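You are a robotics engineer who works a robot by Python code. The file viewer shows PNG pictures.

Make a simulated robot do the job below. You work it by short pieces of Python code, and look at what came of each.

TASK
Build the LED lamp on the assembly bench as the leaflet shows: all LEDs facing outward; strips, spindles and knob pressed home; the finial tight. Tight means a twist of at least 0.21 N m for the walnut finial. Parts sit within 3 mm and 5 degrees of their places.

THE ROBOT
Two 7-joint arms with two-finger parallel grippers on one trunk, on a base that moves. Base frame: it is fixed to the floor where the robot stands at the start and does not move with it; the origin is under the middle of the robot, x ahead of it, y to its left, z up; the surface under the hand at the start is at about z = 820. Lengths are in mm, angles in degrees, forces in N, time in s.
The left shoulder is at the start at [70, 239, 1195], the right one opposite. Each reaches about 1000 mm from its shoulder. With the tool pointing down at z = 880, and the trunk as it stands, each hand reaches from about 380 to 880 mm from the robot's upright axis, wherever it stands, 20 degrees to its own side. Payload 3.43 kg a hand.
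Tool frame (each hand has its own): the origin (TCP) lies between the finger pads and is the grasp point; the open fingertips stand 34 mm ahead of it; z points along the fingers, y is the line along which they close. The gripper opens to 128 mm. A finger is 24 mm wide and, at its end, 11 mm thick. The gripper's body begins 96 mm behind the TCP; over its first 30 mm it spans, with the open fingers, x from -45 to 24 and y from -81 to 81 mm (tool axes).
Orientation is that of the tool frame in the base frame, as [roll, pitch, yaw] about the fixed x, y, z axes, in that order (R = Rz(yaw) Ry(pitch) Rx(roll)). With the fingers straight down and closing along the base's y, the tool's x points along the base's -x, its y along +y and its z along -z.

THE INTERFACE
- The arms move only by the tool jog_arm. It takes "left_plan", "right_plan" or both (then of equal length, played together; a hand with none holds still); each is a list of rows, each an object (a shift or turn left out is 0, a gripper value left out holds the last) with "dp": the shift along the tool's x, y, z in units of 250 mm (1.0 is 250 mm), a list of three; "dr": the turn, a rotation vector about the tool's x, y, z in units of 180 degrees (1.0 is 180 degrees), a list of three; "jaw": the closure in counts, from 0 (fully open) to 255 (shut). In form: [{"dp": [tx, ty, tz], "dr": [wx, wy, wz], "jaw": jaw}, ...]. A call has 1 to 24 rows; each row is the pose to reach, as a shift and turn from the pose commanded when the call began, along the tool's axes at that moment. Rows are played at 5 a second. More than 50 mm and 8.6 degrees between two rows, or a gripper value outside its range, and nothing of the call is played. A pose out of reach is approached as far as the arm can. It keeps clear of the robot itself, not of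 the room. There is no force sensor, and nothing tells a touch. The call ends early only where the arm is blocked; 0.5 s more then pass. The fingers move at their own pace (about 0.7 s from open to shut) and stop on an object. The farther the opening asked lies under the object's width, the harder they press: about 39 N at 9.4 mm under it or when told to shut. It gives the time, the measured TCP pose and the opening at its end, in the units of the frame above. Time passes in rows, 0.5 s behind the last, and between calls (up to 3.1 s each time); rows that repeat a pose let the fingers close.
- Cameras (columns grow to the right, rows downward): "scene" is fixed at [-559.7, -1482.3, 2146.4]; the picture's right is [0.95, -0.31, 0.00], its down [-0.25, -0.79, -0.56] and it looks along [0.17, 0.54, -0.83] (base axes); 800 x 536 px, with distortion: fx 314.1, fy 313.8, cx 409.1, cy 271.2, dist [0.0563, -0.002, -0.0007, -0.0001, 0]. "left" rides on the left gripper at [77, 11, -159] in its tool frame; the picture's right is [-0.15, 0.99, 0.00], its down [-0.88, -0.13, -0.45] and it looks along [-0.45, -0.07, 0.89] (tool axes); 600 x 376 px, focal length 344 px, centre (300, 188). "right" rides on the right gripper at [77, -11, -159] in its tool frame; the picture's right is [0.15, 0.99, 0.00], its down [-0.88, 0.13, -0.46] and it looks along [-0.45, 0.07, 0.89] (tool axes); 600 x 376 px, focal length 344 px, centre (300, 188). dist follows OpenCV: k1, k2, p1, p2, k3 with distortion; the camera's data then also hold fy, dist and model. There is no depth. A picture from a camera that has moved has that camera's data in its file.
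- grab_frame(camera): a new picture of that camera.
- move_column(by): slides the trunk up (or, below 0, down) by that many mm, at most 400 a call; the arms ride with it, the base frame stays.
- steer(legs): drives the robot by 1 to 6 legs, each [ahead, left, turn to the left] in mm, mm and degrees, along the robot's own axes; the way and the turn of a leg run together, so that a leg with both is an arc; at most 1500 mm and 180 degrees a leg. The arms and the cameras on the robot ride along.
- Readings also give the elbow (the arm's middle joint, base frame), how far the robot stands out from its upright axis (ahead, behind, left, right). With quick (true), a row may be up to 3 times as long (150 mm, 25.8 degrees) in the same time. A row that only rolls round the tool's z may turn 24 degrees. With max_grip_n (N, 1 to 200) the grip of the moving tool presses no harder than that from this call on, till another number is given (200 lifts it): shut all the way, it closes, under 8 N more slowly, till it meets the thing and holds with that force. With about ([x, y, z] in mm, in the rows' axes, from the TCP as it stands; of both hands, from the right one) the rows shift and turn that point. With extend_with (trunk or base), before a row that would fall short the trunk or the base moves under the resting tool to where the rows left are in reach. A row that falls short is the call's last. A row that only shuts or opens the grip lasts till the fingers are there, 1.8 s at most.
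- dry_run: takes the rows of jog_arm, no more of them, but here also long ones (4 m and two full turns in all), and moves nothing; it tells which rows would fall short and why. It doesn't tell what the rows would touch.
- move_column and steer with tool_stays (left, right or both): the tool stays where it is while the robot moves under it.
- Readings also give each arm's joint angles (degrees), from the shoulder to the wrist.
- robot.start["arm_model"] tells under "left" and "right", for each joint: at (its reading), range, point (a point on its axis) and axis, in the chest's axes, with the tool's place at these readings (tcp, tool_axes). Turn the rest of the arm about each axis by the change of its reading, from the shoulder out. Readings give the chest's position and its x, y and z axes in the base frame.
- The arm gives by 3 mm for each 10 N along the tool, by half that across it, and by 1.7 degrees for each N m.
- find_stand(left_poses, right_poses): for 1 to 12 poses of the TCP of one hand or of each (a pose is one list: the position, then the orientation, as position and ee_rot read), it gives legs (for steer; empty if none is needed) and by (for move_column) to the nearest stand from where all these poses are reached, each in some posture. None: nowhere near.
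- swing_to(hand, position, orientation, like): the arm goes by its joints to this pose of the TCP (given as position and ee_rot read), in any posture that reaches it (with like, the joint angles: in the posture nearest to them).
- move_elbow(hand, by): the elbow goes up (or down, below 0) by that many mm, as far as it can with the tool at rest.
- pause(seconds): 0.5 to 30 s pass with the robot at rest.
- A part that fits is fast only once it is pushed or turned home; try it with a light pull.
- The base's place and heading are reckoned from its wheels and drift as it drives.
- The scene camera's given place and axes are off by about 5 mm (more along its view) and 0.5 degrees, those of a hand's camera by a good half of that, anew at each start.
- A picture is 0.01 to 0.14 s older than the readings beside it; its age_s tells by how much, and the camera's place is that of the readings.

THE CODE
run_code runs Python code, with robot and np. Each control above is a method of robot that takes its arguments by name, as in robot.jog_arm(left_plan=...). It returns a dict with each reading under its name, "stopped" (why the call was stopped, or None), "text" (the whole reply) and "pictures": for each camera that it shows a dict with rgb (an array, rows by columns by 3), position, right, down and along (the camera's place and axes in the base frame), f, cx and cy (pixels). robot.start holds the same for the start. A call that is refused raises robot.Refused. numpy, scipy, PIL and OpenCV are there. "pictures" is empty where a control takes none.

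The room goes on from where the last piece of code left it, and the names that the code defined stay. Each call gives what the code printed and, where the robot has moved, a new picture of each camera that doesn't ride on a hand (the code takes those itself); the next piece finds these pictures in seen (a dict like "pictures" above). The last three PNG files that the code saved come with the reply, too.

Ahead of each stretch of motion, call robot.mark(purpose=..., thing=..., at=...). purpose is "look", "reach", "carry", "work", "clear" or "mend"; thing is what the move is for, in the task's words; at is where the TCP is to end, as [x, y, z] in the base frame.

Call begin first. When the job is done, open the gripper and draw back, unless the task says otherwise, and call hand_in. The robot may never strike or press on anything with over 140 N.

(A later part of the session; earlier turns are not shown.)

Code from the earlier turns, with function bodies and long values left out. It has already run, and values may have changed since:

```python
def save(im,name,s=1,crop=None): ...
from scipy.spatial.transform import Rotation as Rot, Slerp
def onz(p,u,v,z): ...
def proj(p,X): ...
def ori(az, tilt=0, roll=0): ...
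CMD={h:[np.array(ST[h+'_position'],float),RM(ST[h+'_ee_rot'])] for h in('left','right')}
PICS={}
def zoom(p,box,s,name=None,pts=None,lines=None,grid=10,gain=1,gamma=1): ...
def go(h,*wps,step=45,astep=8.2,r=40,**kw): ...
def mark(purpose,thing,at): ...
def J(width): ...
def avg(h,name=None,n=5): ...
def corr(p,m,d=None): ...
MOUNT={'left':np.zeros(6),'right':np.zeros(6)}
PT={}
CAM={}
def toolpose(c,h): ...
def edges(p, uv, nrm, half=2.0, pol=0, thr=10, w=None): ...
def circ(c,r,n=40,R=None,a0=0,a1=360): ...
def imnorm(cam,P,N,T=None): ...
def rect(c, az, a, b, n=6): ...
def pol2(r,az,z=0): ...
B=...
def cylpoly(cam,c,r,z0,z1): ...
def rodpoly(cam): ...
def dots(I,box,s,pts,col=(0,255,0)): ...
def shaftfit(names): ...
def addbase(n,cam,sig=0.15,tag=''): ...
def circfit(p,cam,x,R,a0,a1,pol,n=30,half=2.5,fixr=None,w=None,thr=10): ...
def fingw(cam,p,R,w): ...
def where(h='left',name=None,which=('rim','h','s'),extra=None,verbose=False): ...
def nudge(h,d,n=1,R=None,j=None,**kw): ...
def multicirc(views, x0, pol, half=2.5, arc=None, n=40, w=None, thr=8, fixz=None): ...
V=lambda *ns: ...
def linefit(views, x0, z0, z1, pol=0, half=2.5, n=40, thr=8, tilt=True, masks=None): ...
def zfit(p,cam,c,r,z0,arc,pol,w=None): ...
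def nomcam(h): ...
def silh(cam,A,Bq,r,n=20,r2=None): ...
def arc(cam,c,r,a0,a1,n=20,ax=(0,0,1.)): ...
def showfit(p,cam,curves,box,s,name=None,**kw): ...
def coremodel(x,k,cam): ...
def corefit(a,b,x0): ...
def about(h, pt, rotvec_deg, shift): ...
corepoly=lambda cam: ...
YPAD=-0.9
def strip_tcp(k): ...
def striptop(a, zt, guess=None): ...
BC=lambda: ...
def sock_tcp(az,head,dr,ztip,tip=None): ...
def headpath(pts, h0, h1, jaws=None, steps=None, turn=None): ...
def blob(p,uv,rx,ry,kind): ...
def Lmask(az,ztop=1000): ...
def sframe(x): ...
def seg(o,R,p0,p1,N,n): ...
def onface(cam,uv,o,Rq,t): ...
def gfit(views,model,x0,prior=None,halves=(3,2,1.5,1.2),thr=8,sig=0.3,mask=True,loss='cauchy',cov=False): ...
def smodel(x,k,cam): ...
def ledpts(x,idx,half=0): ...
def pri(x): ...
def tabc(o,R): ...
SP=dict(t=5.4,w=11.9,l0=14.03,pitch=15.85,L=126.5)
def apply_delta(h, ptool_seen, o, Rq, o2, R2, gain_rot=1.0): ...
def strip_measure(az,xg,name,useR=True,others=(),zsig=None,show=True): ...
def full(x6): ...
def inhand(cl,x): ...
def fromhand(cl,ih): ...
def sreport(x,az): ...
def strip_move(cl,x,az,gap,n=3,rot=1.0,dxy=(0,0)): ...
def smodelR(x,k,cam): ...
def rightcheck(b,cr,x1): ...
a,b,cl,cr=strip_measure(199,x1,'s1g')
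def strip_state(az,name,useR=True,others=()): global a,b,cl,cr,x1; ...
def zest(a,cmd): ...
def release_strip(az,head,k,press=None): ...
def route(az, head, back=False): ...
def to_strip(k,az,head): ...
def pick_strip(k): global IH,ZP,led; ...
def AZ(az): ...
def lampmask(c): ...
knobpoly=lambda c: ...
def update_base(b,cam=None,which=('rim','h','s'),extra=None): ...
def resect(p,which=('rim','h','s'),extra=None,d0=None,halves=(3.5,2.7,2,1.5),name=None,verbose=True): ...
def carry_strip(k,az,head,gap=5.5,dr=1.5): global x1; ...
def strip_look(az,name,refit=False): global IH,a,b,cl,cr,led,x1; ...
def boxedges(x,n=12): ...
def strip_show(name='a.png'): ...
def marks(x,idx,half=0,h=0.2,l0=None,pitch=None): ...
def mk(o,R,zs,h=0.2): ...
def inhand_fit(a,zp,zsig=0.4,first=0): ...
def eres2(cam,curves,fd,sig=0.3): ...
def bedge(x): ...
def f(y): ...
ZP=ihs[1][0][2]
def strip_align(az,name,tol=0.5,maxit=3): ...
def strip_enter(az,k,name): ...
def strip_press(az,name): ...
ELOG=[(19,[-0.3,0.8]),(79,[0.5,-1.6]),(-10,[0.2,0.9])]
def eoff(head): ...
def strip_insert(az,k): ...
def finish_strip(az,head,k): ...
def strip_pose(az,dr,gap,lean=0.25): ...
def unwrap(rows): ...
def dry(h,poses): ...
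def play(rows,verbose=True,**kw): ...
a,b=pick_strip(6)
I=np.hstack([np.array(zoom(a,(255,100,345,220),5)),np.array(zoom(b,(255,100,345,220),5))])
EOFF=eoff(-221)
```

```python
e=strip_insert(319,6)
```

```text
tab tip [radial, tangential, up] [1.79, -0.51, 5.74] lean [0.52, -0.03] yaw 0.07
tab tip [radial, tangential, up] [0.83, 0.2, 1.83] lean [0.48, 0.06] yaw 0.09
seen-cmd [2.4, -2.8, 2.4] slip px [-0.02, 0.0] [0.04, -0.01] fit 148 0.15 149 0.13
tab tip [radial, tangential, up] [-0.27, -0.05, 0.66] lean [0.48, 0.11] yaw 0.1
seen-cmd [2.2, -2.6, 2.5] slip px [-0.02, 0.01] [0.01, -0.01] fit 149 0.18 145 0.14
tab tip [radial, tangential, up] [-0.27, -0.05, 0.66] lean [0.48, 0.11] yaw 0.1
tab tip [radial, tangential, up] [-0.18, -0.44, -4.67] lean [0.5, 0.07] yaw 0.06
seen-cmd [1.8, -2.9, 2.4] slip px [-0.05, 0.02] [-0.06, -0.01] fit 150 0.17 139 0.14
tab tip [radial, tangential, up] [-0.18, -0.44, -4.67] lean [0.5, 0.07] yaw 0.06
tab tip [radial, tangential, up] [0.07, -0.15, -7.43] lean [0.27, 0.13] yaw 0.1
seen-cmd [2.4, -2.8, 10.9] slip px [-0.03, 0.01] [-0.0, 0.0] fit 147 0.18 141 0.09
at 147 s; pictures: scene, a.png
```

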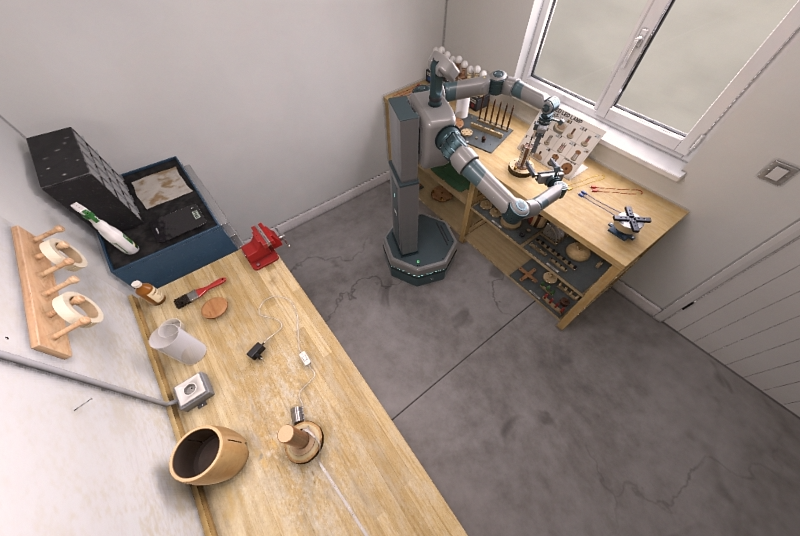

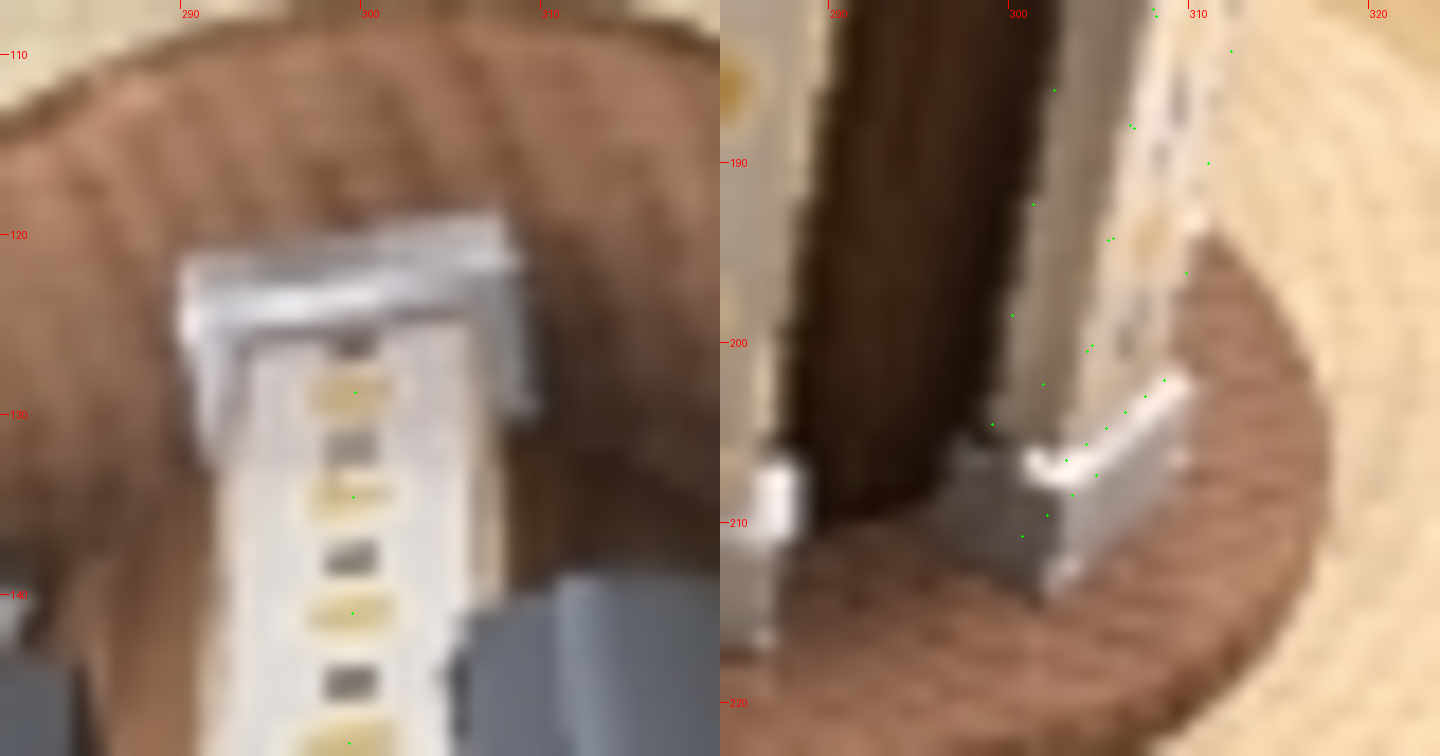

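```python
def capcurves(x,R=None,slots=True,rim=(0,360),bore=False):
    # x: centre of top face, yaw, rim radius, slot radius, slot half sizes
    c=np.array(x[:3]);R=np.eye(3) if R is None else R;out=[];P,N=circ([0,0,0],x[4],48,None,*rim);out.append((c+P@R.T,N@R.T,np.cross([0,0,1.],N)@R.T,0))
    if slots:
        for i in range(6):
            P,N=rect(pol2(x[5],x[3]+60*i),x[3]+60*i,x[6],x[7]);out.append((c+P@R.T,N@R.T,np.cross([0,0,1.],N)@R.T,1))
    if bore:
        P,N=circ([0,0,0],4.4,16);out.append((c+P@R.T,N@R.T,np.cross([0,0,1.],N)@R.T,1))
    return out
c0=PT['capc'];print(c0)
for u in[(362/5,584/5),(518/5,611/5),(601/5,746/5)]:
    d=onz(CAM['Lc1'],*u,c0[2])-c0;print(np.hypot(*d[:2]),np.degrees(np.arctan2(d[1],d[0]))%60)
yaw0=np.degrees(np.arctan2(d[1],d[0]))%60
x,info=gfit(V('L0','Lc1'),lambda x,k,cam:capcurves(x),[*c0,yaw0,39,29.2,3.2,6.5],halves=(2,1.5,1.2,1.2),cov=True);print(x.round(2).tolist(),info);CAP=x.copy()
I1=showfit(PICS['Lc1'],CAM['Lc1'],capcurves(x),(40,90,145,190),8);
c=CAM['Rb2'];I2=showfit(PICS['Rb2'],c,capcurves(x)+[arc(c,x[:3]-[0,0,12],x[4]+1,-80,80)],(145,62,200,100),15)
I1.save('a.png');I2.save('b.png')
print('bottom z',zfit(PICS['Rb2'],c,x[:2],x[4]+1,842,(-50,50),-1))
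```

```text
[456.5 353.8 853.8]
28.640188181686703 36.201024857127464
28.59685906627334 35.41863236748419
28.793632219513917 34.23074214428434
[456.66, 353.6, 853.85, 35.28, 39.61, 28.94, 2.98, 6.49] [[(48, -0.01), (18, 0.02), (18, 0.14), (18, 0.04), (18, 0.29), (18, 0.07), (18, 0.05)], [(45, 0.05), (18, -0.12), (18, -0.02), (18, -0.01), (18, -0.15), (17, -0.01), (18, -0.01)], [0.04, 0.09, 0.15, 0.12, 0.07, 0.04, 0.04, 0.06]]
bottom z 843.23
at 147 s; pictures: a.png, b.png
```

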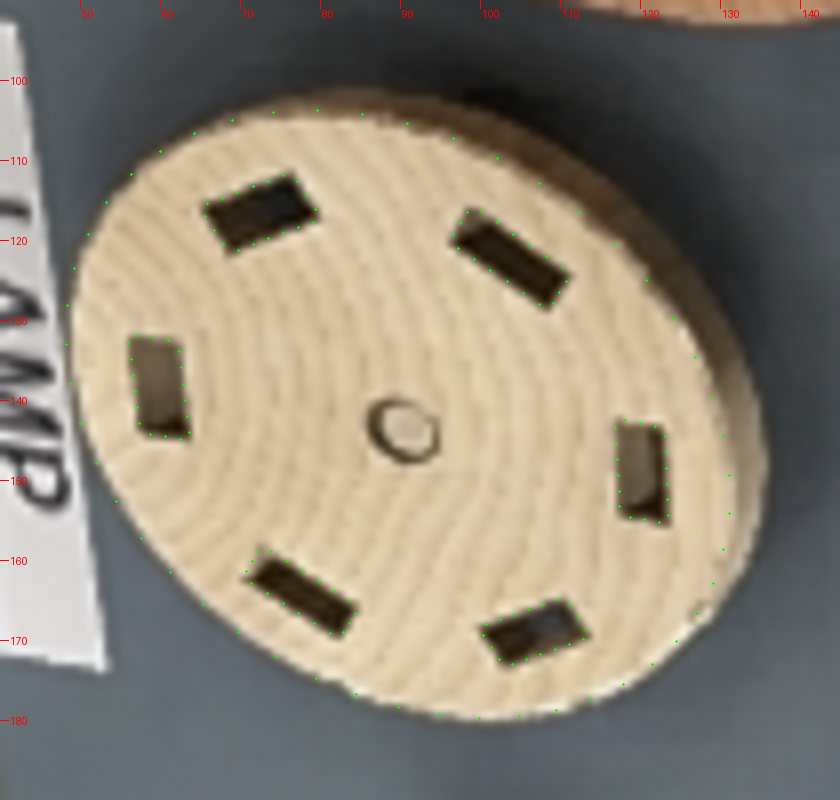

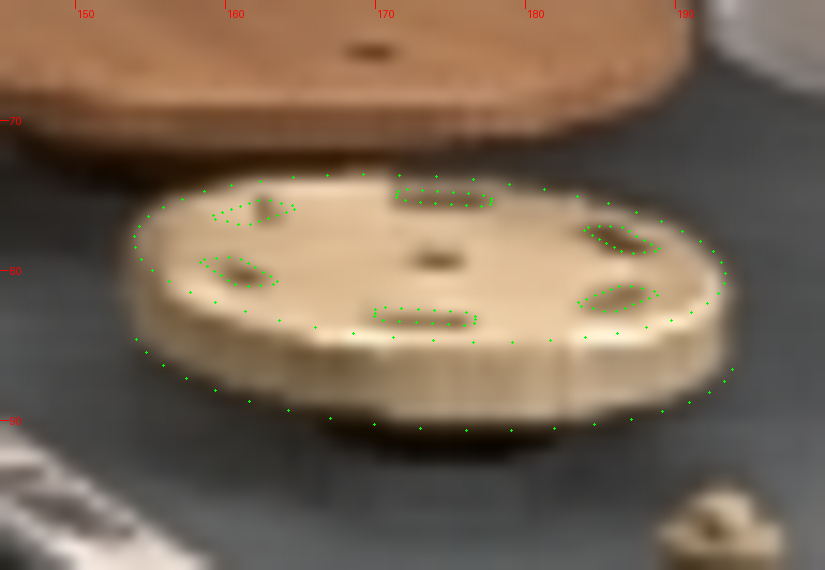

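```python
ELOG[-1]=(-221,[2.1,-2.7])
finish_strip(319,-221,6)
p0=CMD['left'][0].copy();hc=CAP[3]-90
pcap=np.array([CAP[0],CAP[1],CAP[2]+20])-np.r_[eoff(hc)[:2],1.8]-ori(hc)@[0,YPAD,0]
mark('reach','cap',pcap)
pts=[p0+pol2(5,319,40),p0+pol2(8,319,105),np.array([560,110,1095]),pcap+[0,0,95],pcap+[0,0,45]]
go('left',*headpath(pts,-221,hc,jaws=[J(22),J(24),J(70),J(96),J(96)],steps=[25,40,45,45,25],turn=[0,0,1,1,0]),r=25)
a=avg('left','Lp1',3);b=avg('right','Rs6k',4);update_base(b)
save(a,'a.png',2);zoom(b,(235,50,345,240),7,'b.png')
```

```text
left t 155.2 pos [456.3 352.7 920.7] err [ 0.1 -0.2  3.6] rot err [-0.2, 0.11, -0.08] grip 96.2 q [102.4, 67.4, -112.6, 128.3, 86.8, -78.2, 5.6]
base [637.9, -97.27, 198.58] moved [0.02, 0.33, 0.02] med 0.12
at 155 s; pictures: scene, a.png, b.png
```

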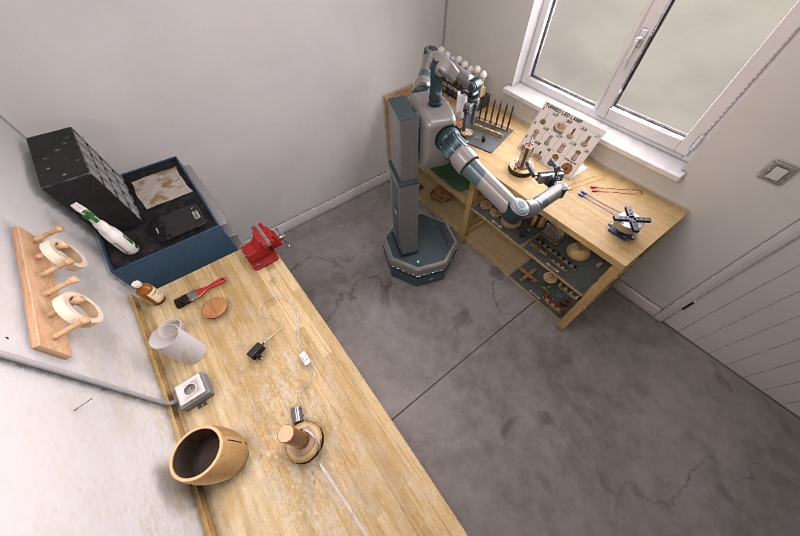

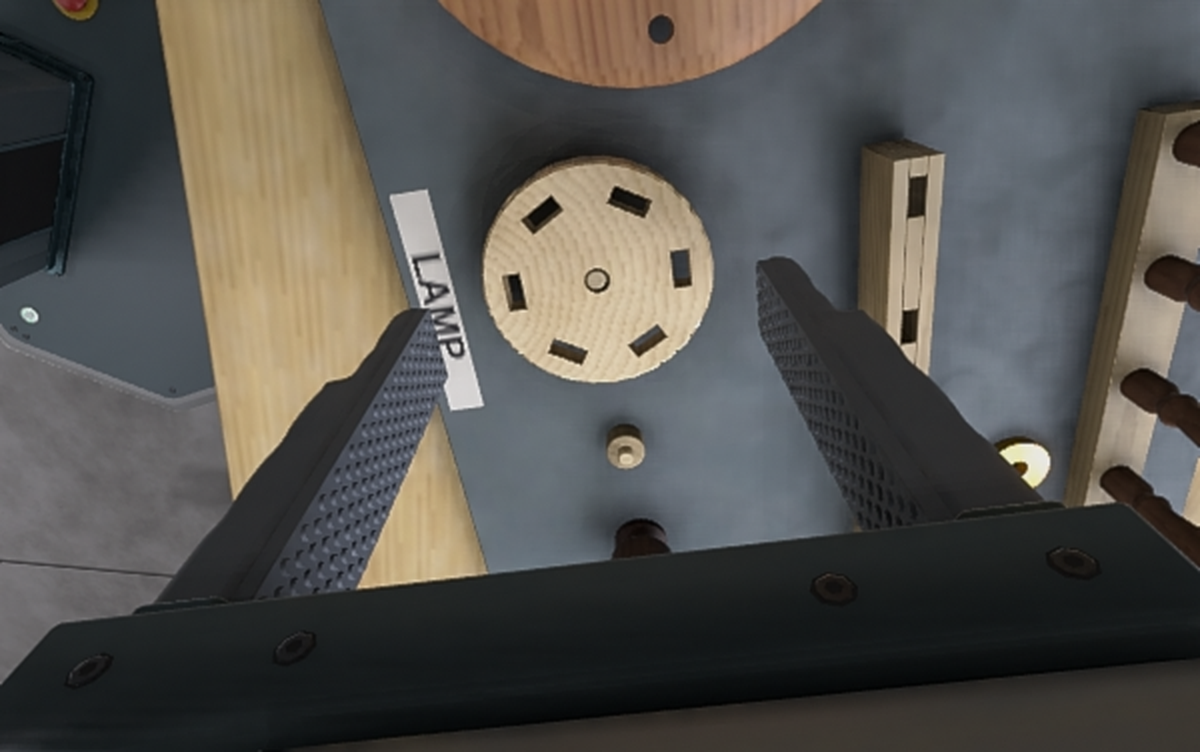

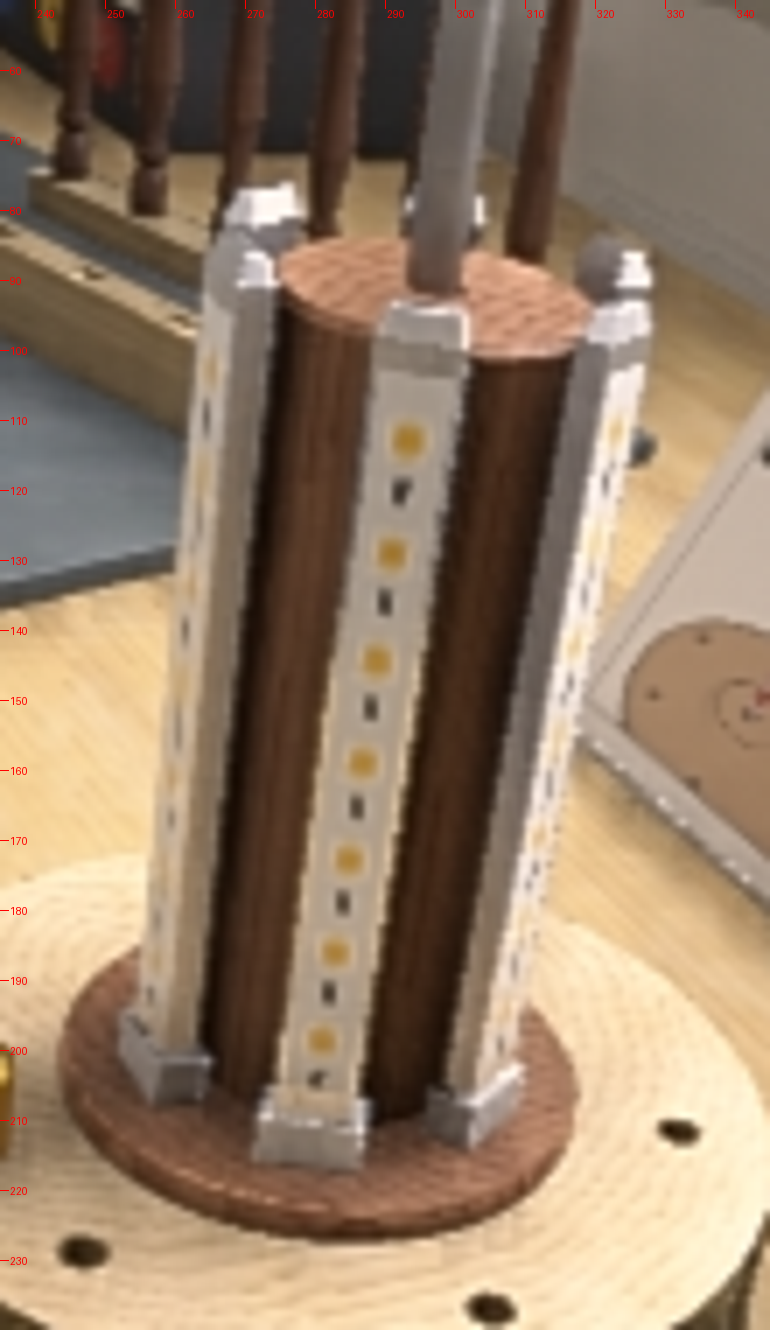

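```python
def capfit(a,cam,x0,tilt=False,R0c=None,halves=(4,2.5,1.5,1.2)):
    def m(y,k,cam):
        R=Rot.from_rotvec(np.radians([-y[5],y[4],0])).as_matrix();return capcurves(np.r_[y[:4],CAP[4:]],R,rim=(0,360),bore=False)
    y,info=gfit([(a,cam)],lambda y,k,c:m(y,k,c)[:1],np.r_[x0[:4],0,0],prior=lambda y:np.r_[y[4:]*100,(y[3]-x0[3])*10,(y[2]-x0[2])*.5],halves=halves[:2])
    y,info=gfit([(a,cam)],m,y,prior=lambda y:y[4:]*(1 if tilt else 100),halves=(2,1.5,1.2),cov=True);return y,info
a=PICS['Lp1'];c=corr(a,MOUNT['left']);y,info=capfit(a,c,CAP);p,R=toolpose(c,'left');print(y.round(2).tolist(),info,R.T@(y[:3]-p))
t=R.T@(y[:3]-p);Rc=CMD['left'][1];pcap=CMD['left'][0]+Rc@(t-[-0.8,YPAD,20])
go('left',(pcap,Rc,J(90),22))
play({'left':[(pcap,Rc,255)]})
a=avg('left','Lp2',4);c=corr(a,MOUNT['left']);y,info=capfit(a,c,CAP,tilt=True);p,R=toolpose(c,'left');print(y.round(2).tolist(),info,R.T@(y[:3]-p))
showfit(a,c,capcurves(np.r_[y[:4],CAP[4:]]),(190,80,410,260),5,'a.png')
```

```text
[455.94, 353.36, 854.34, 35.3, -0.0, -0.0] [[(43, 0.27), (18, -0.19), (18, -0.18), (18, -0.12), (18, -0.17), (18, -0.04), (18, -0.12)], [0.05, 0.08, 0.22, 0.1, 0.01, 0.01]] [ 0.6 -0.4 67.3]
left t 156.5 pos [456.3 354.2 869.6] err [ 0.5 -0.2 -0.2] rot err [-0.15, 0.38, -0.08] grip 90.1 q [96.3, 66.3, -114.2, 126.5, 81.1, -73.7, 6.1]
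left t 157.4 pos [456.4 352.5 870.2] err [ 0.6 -1.9  0.4] rot err [0.25, 0.17, -0.08] grip 78.5 q [96.2, 66.2, -114.1, 126.7, 80.8, -73.9, 6.5]
[456.66, 353.58, 855.13, 35.06, 0.05, -0.84] [[(22, 0.15), (17, -0.37), (18, -0.29), (18, -0.27), (14, -0.25), (18, -0.24), (18, -0.27)], [0.09, 0.14, 0.36, 0.13, 0.34, 0.31]] [ 0.4 -0.9 17. ]
at 157 s; pictures: scene, a.png
```

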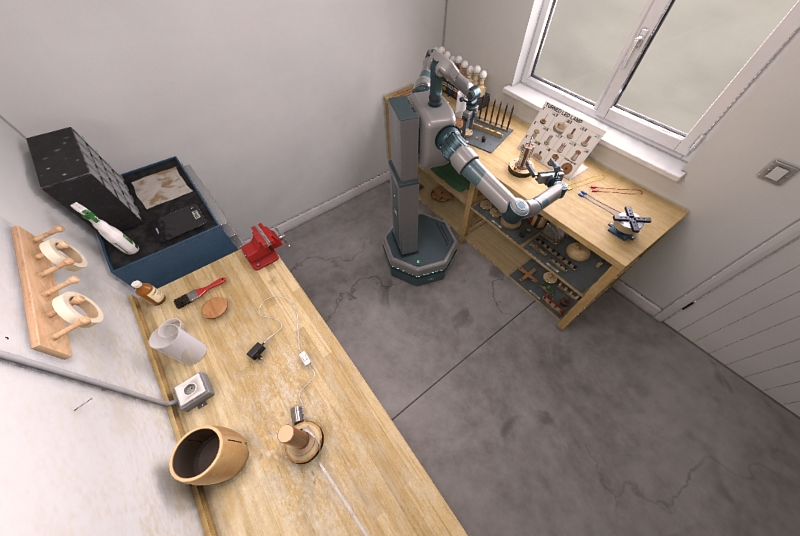

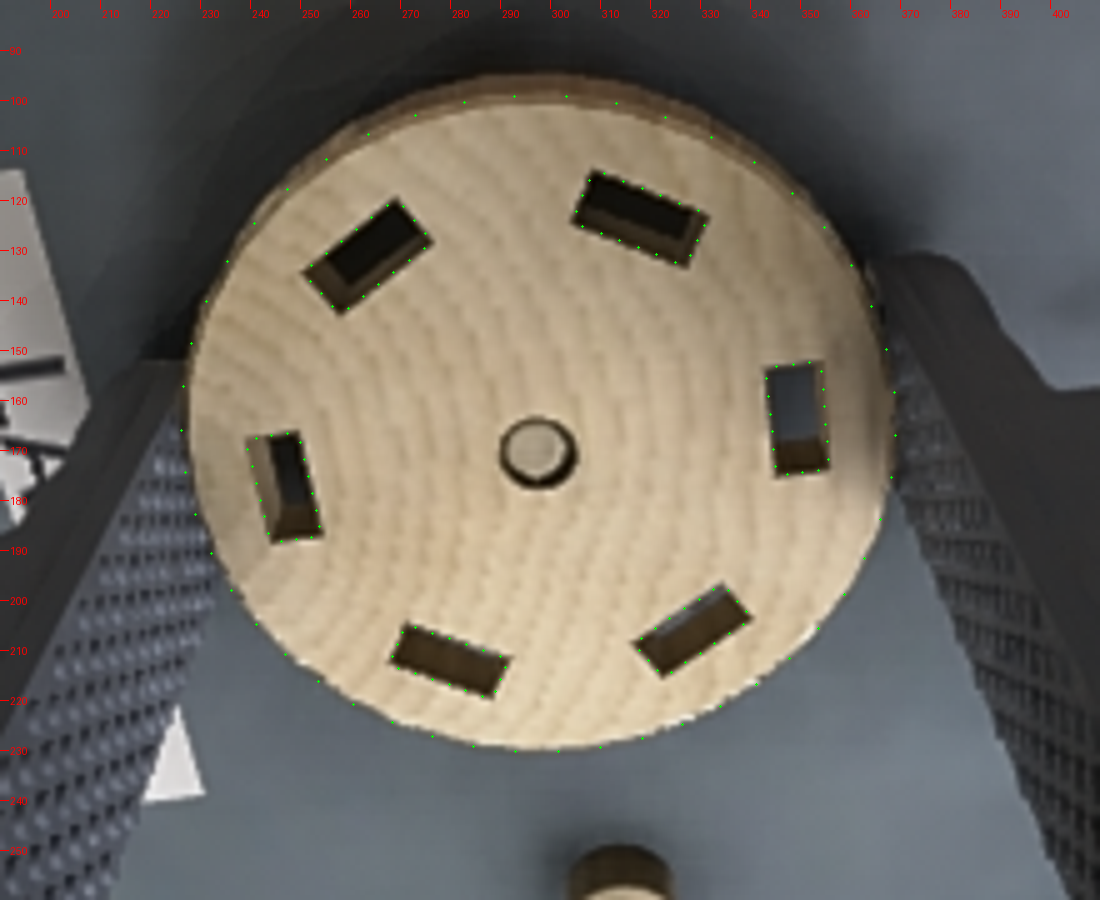

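```python
CAP[4:]=[39.3,29.17,3.14,6.68]
hl=B['yaw']-180-30;print(hl)
y,info=capfit(PICS['Lp2'],c,CAP,tilt=True);p,R=toolpose(c,'left');capt=R.T@(y[:3]-p);dyaw=y[3]-90-np.degrees(np.arctan2(-R[1,0],-R[0,0]));print(capt,dyaw,info)
R1=ori(hl-dyaw);ROD=BC()+[0,0,1050.];EOFF=eoff(hl)
ph=ROD+[0,0,8+10]-R1@capt-EOFF
p0=CMD['left'][0].copy()
mark('carry','cap',ph-[0,0,70])
go('left',(p0+[0,0,25],Rc,None,12),(p0+[0,0,90],Rc),(ph+[-45,110,22],R1),(ph+[0,0,16],R1,None,30),(ph,R1,None,10),r=40)
a=avg('left','Lp3',4);b=avg('right','Rp3',4)
save(a,'a.png',2);zoom(b,(235,0,375,120),9,'b.png')
```

```text
-11.416971132824699
[-0.5 -1.  18.7] -0.08948636889665096 [[(35, 0.01), (17, -0.06), (18, -0.05), (18, -0.03), (12, 0.07), (18, -0.02), (18, 0.05)], [0.05, 0.08, 0.23, 0.09, 0.25, 0.23]]
left t 162.5 pos [ 638.6  -96.  1084.3] err [ 1.   0.9 -0.6] rot err [0.18, -0.14, -0.17] grip 78.5 q [108.9, -0.1, -101.0, 70.5, 111.1, -86.3, 56.6]
at 163 s; pictures: scene, a.png, b.png
```

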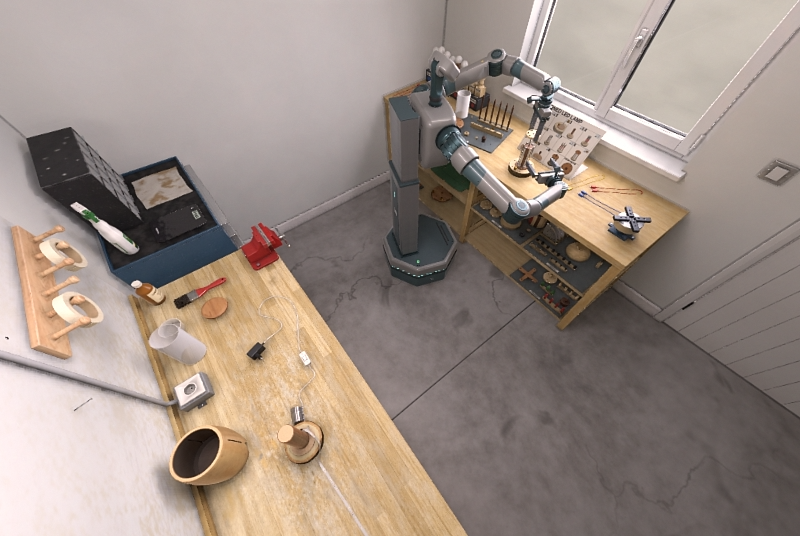

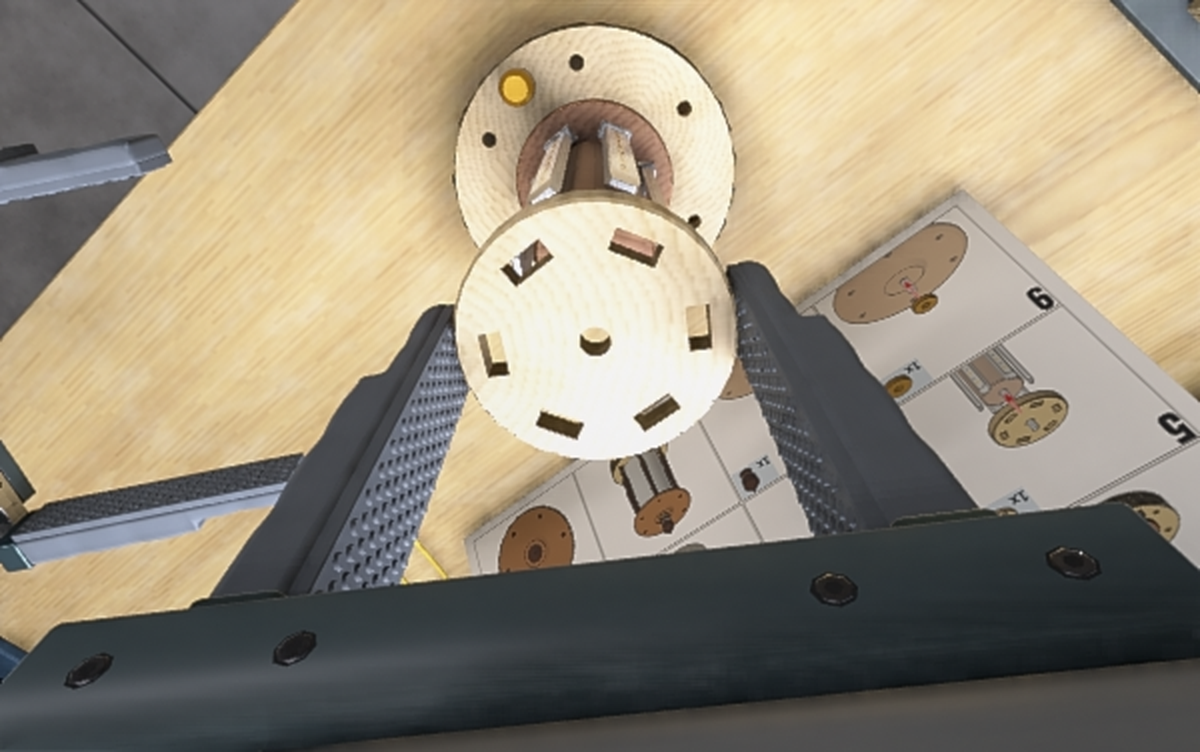

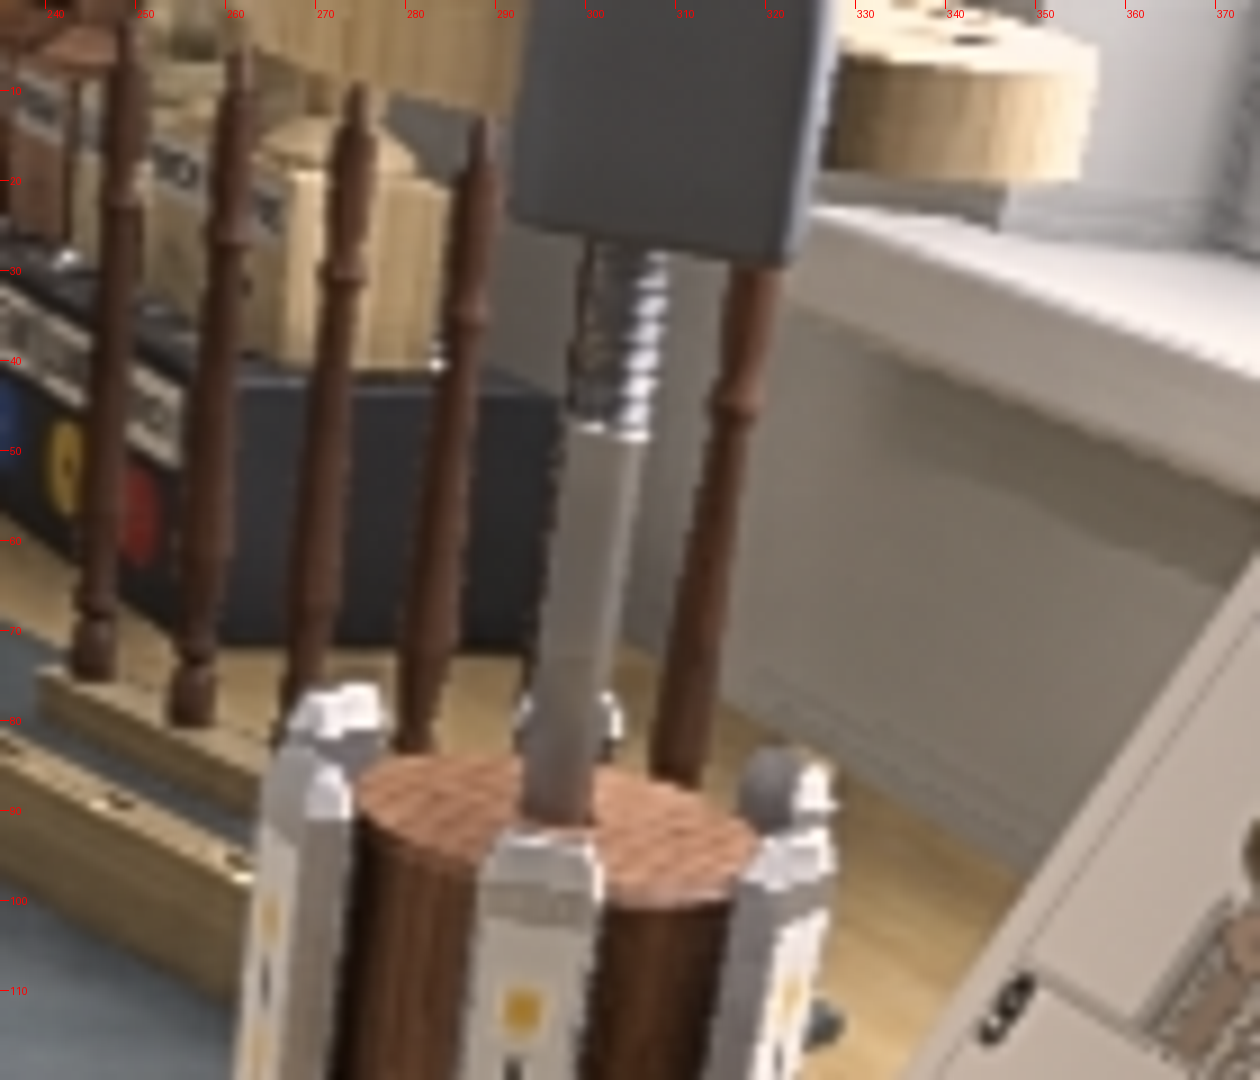

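```python
def capmask(z): return lambda c:lampmask(c)+[cylpoly(c,BC(),43,z-12,z+2)]
def cap_look(name,zg,a=None,b=None):
    global cl,cr,yc
    a=a or avg('left','L'+name,4);b=b or avg('right','R'+name,4)
    cl=resect(a,('rim','h'),capmask(zg),verbose=False,name='eL'+name);cr=resect(b,('rim','h'),capmask(zg),verbose=False,name='eR'+name)
    p,R=toolpose(cl,'left');yaw=np.degrees(np.arctan2(-R[1,0],-R[0,0]))+90+dyaw
    yc,info=capfit(a,cl,np.r_[p+R@capt,yaw],tilt=True)
    ax=np.array([np.radians(yc[4]),np.radians(yc[5]),1]);bot=yc[:3]-10.2*ax
    print('cap top',yc[:3].round(2).tolist(),'bore bottom off',(bot-BC()).round(2).tolist(),'yaw err',round((yc[3]-B['yaw']+30)%60-30,2),'tilt',yc[4:].round(2).tolist(),'in tool',(R.T@(yc[:3]-p)).round(2).tolist(),'seen-cmd',(p-CMD['left'][0]).round(1).tolist(),'n',cl['n'],cl['med'].round(2))
    out=[]
    for P,N,T in silh(cr,bot+1.5*ax,bot+8*ax,40.1,6)+[arc(cr,bot,40.1,35,75,8,ax),arc(cr,bot,40.1,-75,-35,8,ax)]:
        uv,nr=imnorm(cr,P,N,T);off,ok,g=edges(b,uv,nr,2,0,6);out.append(round(float(np.median(off[ok])),2) if ok.any() else None)
    zr=(1000,1023) if zg>1035 else (1012,1023)
    rod=[];
    for P,N,T in silh(cr,BC()+[0,0,zr[0]],BC()+[0,0,zr[1]],3.95,12):
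        uv,nr=imnorm(cr,P,N,T);off,ok,g=edges(b,uv,nr,2,0,6);rod.append(round(float(np.median(off[ok])),2) if ok.any() else None)
    print('right view: cap silhouettes/bottom px',out,'rod px',rod)
    return a,b,bot
a,b,bot=cap_look('p3',1068,PICS['Lp3'],PICS['Rp3'])
def stripedges(az,z0=10,z1=120):
    o,R=sframe(np.r_[BC()+pol2(B['Rs'],AZ(az),B['zs']),0,0,AZ(az)]);t,w=SP['t']/2,SP['w']/2
    return [seg(o,R,(t,s*w,z0),(t,s*w,z1),(0,s,0),20) for s in(-1,1)]
I1=showfit(a,cl,capcurves(np.r_[yc[:4],CAP[4:]])+stripedges(139)+stripedges(199),(220,40,380,240),6,'a.png')
showfit(b,cr,silh(cr,bot,bot+[0,0,10],40.1,6)+[arc(cr,bot,40.1,-90,90,20)]+silh(cr,BC()+[0,0,990],BC()+[0,0,1050],3.95,12),(245,0,365,70),12,'b.png')
```

```text
cap top [638.85, -97.18, 1067.73] bore bottom off [1.09, 0.22, 1057.53] yaw err -0.16 tilt [-0.75, -0.7] in tool [-0.51, -1.02, 18.87] seen-cmd [0.9, 0.7, 1.7] n 124 0.13
right view: cap silhouettes/bottom px [None, 0.48, 0.38, -0.36] rod px [0.04, 0.17]
at 163 s; pictures: a.png, b.png
```

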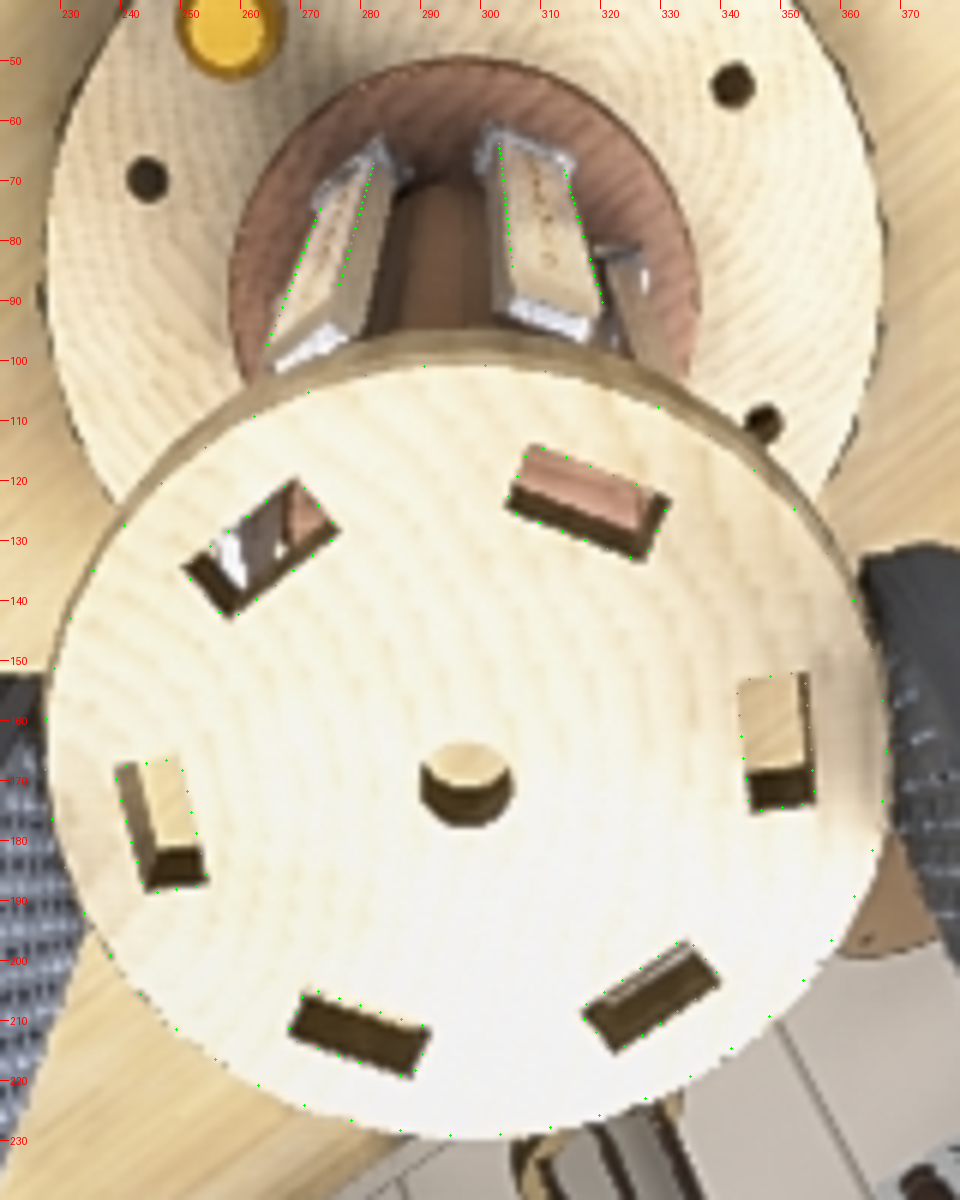

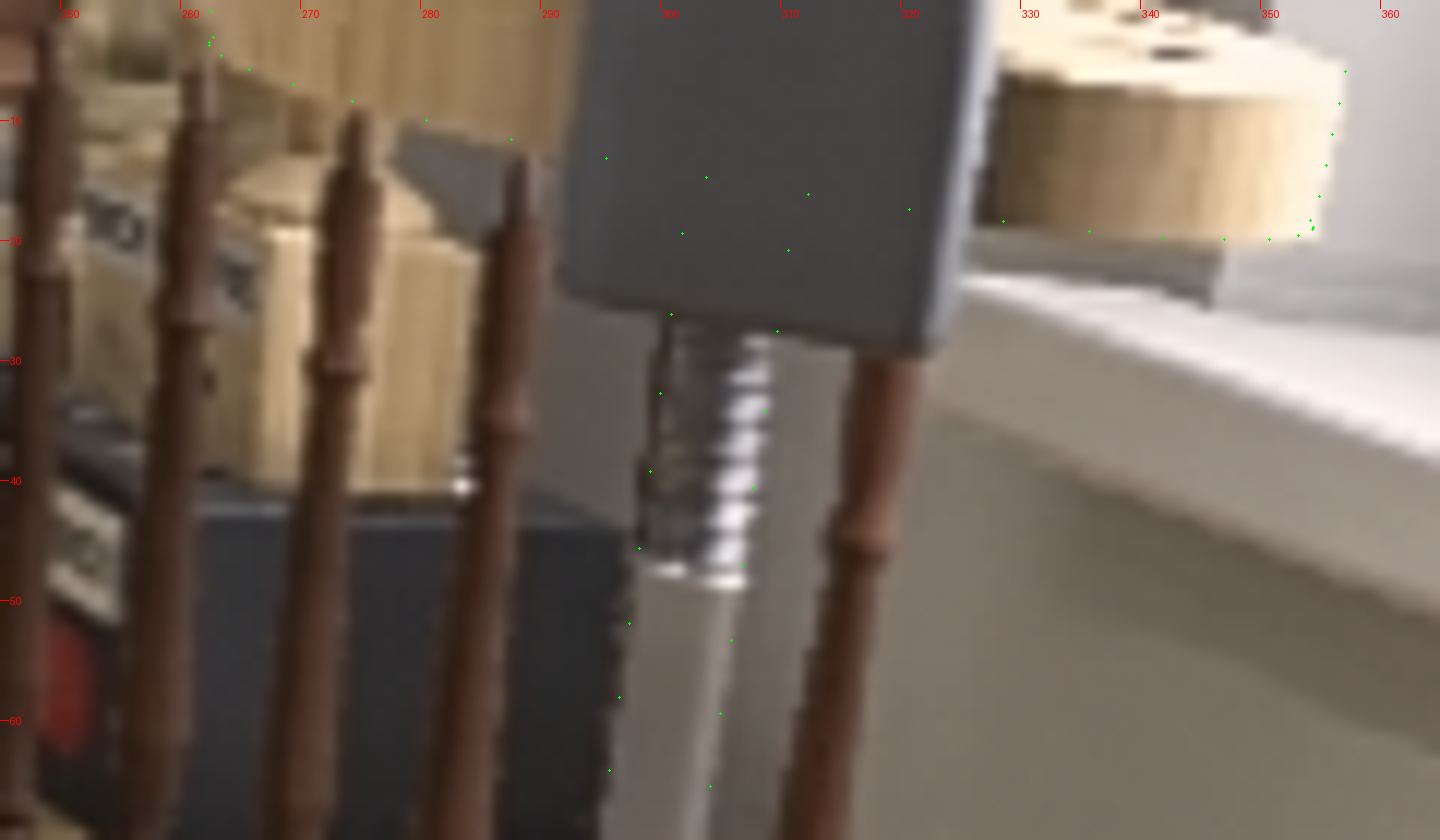

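```python
p0,R=CMD['left'];play({'left':[(p0+[-1.25,-0.2,-2.5],R,255),(p0+[-1.25,-0.2,-5.5],R,255)]})
a,b,bot=cap_look('p4',1062)
zoom(a,(275,150,320,190),20,'a.png',pts=[proj(cl,BC()+[0,0,1050])],lines=[proj(cl,circ(BC()+[0,0,1049],3.95,30,None,0,359)[0])])
```

```text
left t 163.3 pos [ 637.2  -98.4 1078.6] err [ 0.9 -1.3 -0.8] rot err [0.18, -0.14, -0.17] grip 78.5 q [108.5, -0.1, -101.1, 70.9, 110.8, -85.9, 57.0]
cap top [637.27, -97.14, 1063.21] bore bottom off [-0.49, 0.24, 1053.01] yaw err -0.14 tilt [-0.75, -0.61] in tool [-0.51, -1.01, 18.81] seen-cmd [0.6, 1.0, 2.6] n 124 0.14
right view: cap silhouettes/bottom px [-0.23, 0.72, 0.5, -0.1] rod px [0.06, 0.29]
at 163 s; pictures: scene, a.png
```

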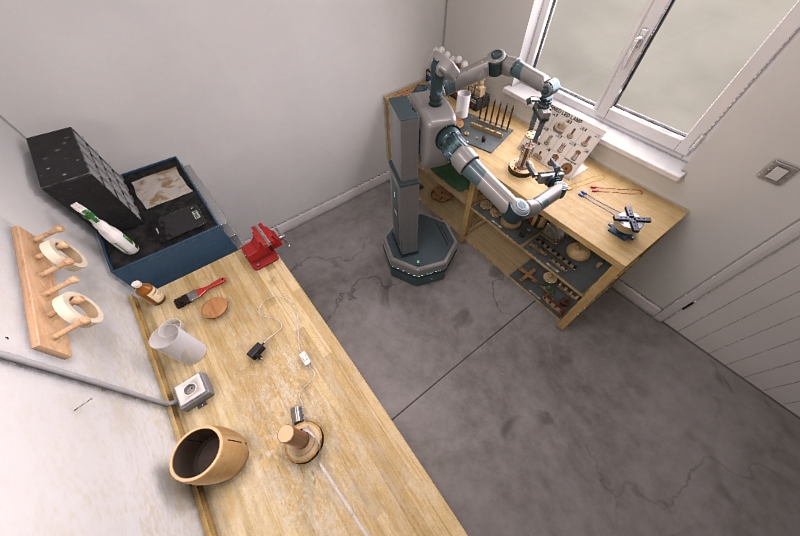

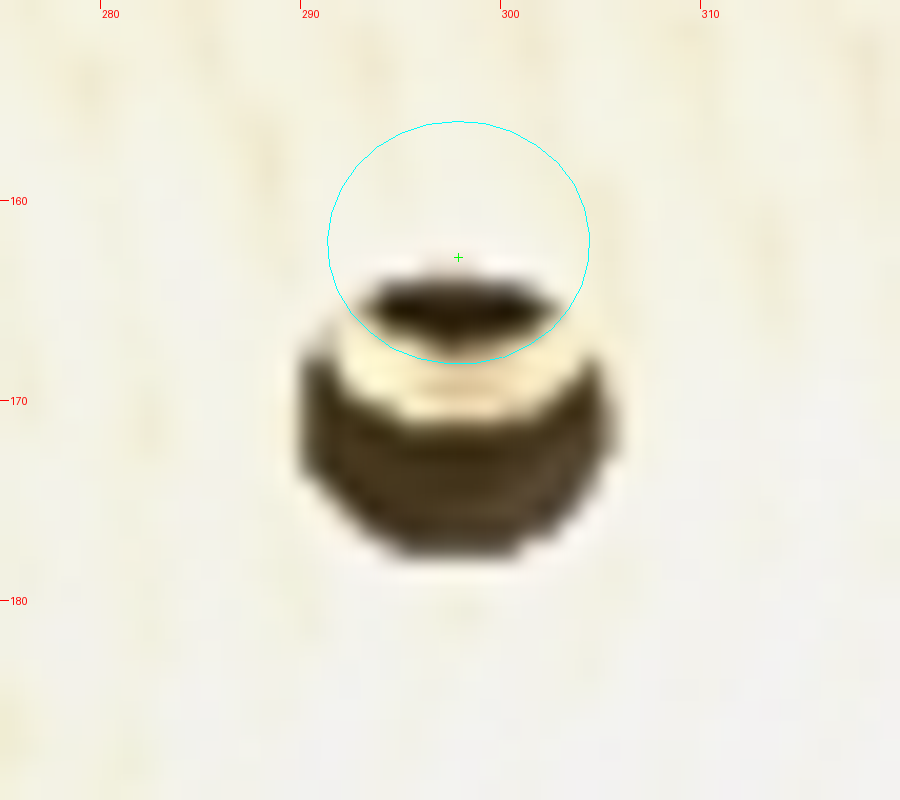

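```python
p0,R=CMD['left'];play({'left':[(p0+[0.25,-0.15,-z],R,255) for z in(1.5,4,7,11)]})
a,b,bot=cap_look('p5',1052)
if bot[2]<1044:
    go('left',(CMD['left'][0]+[0,0,996-bot[2]],R,None,14))
    a,b,bot=cap_look('p6',1006)
    save(a,'a.png',2);zoom(b,(235,40,375,140),9,'b.png')
```

```text
left t 164.4 pos [ 636.3  -96.8 1068.4] err [-0.3  0.4 -0. ] rot err [0.18, -0.14, -0.17] grip 78.5 q [107.6, 0.0, -101.4, 71.5, 110.0, -85.2, 57.4]
cap top [637.41, -97.59, 1052.63] bore bottom off [-0.35, -0.16, 1042.43] yaw err -0.16 tilt [-0.74, -0.88] in tool [-0.5, -1.01, 18.82] seen-cmd [0.5, 0.6, 3.0] n 124 0.15
right view: cap silhouettes/bottom px [-0.32, 0.75, 0.88, -0.17] rod px [0.09, 0.23]
left t 165.8 pos [ 636.3  -97.6 1023.3] err [-0.3 -0.4  1.3] rot err [0.18, -0.14, -0.17] grip 78.5 q [104.4, 0.0, -103.5, 73.0, 107.5, -81.7, 58.5]
cap top [637.81, -98.11, 1006.11] bore bottom off [0.03, -0.71, 995.91] yaw err -0.18 tilt [-0.62, -0.69] in tool [-0.5, -1.0, 18.78] seen-cmd [0.9, 0.1, 2.9] n 121 0.16
right view: cap silhouettes/bottom px [0.03, 0.36, 0.59, 0.03] rod px [None, None]
at 166 s; pictures: scene, a.png, b.png
```

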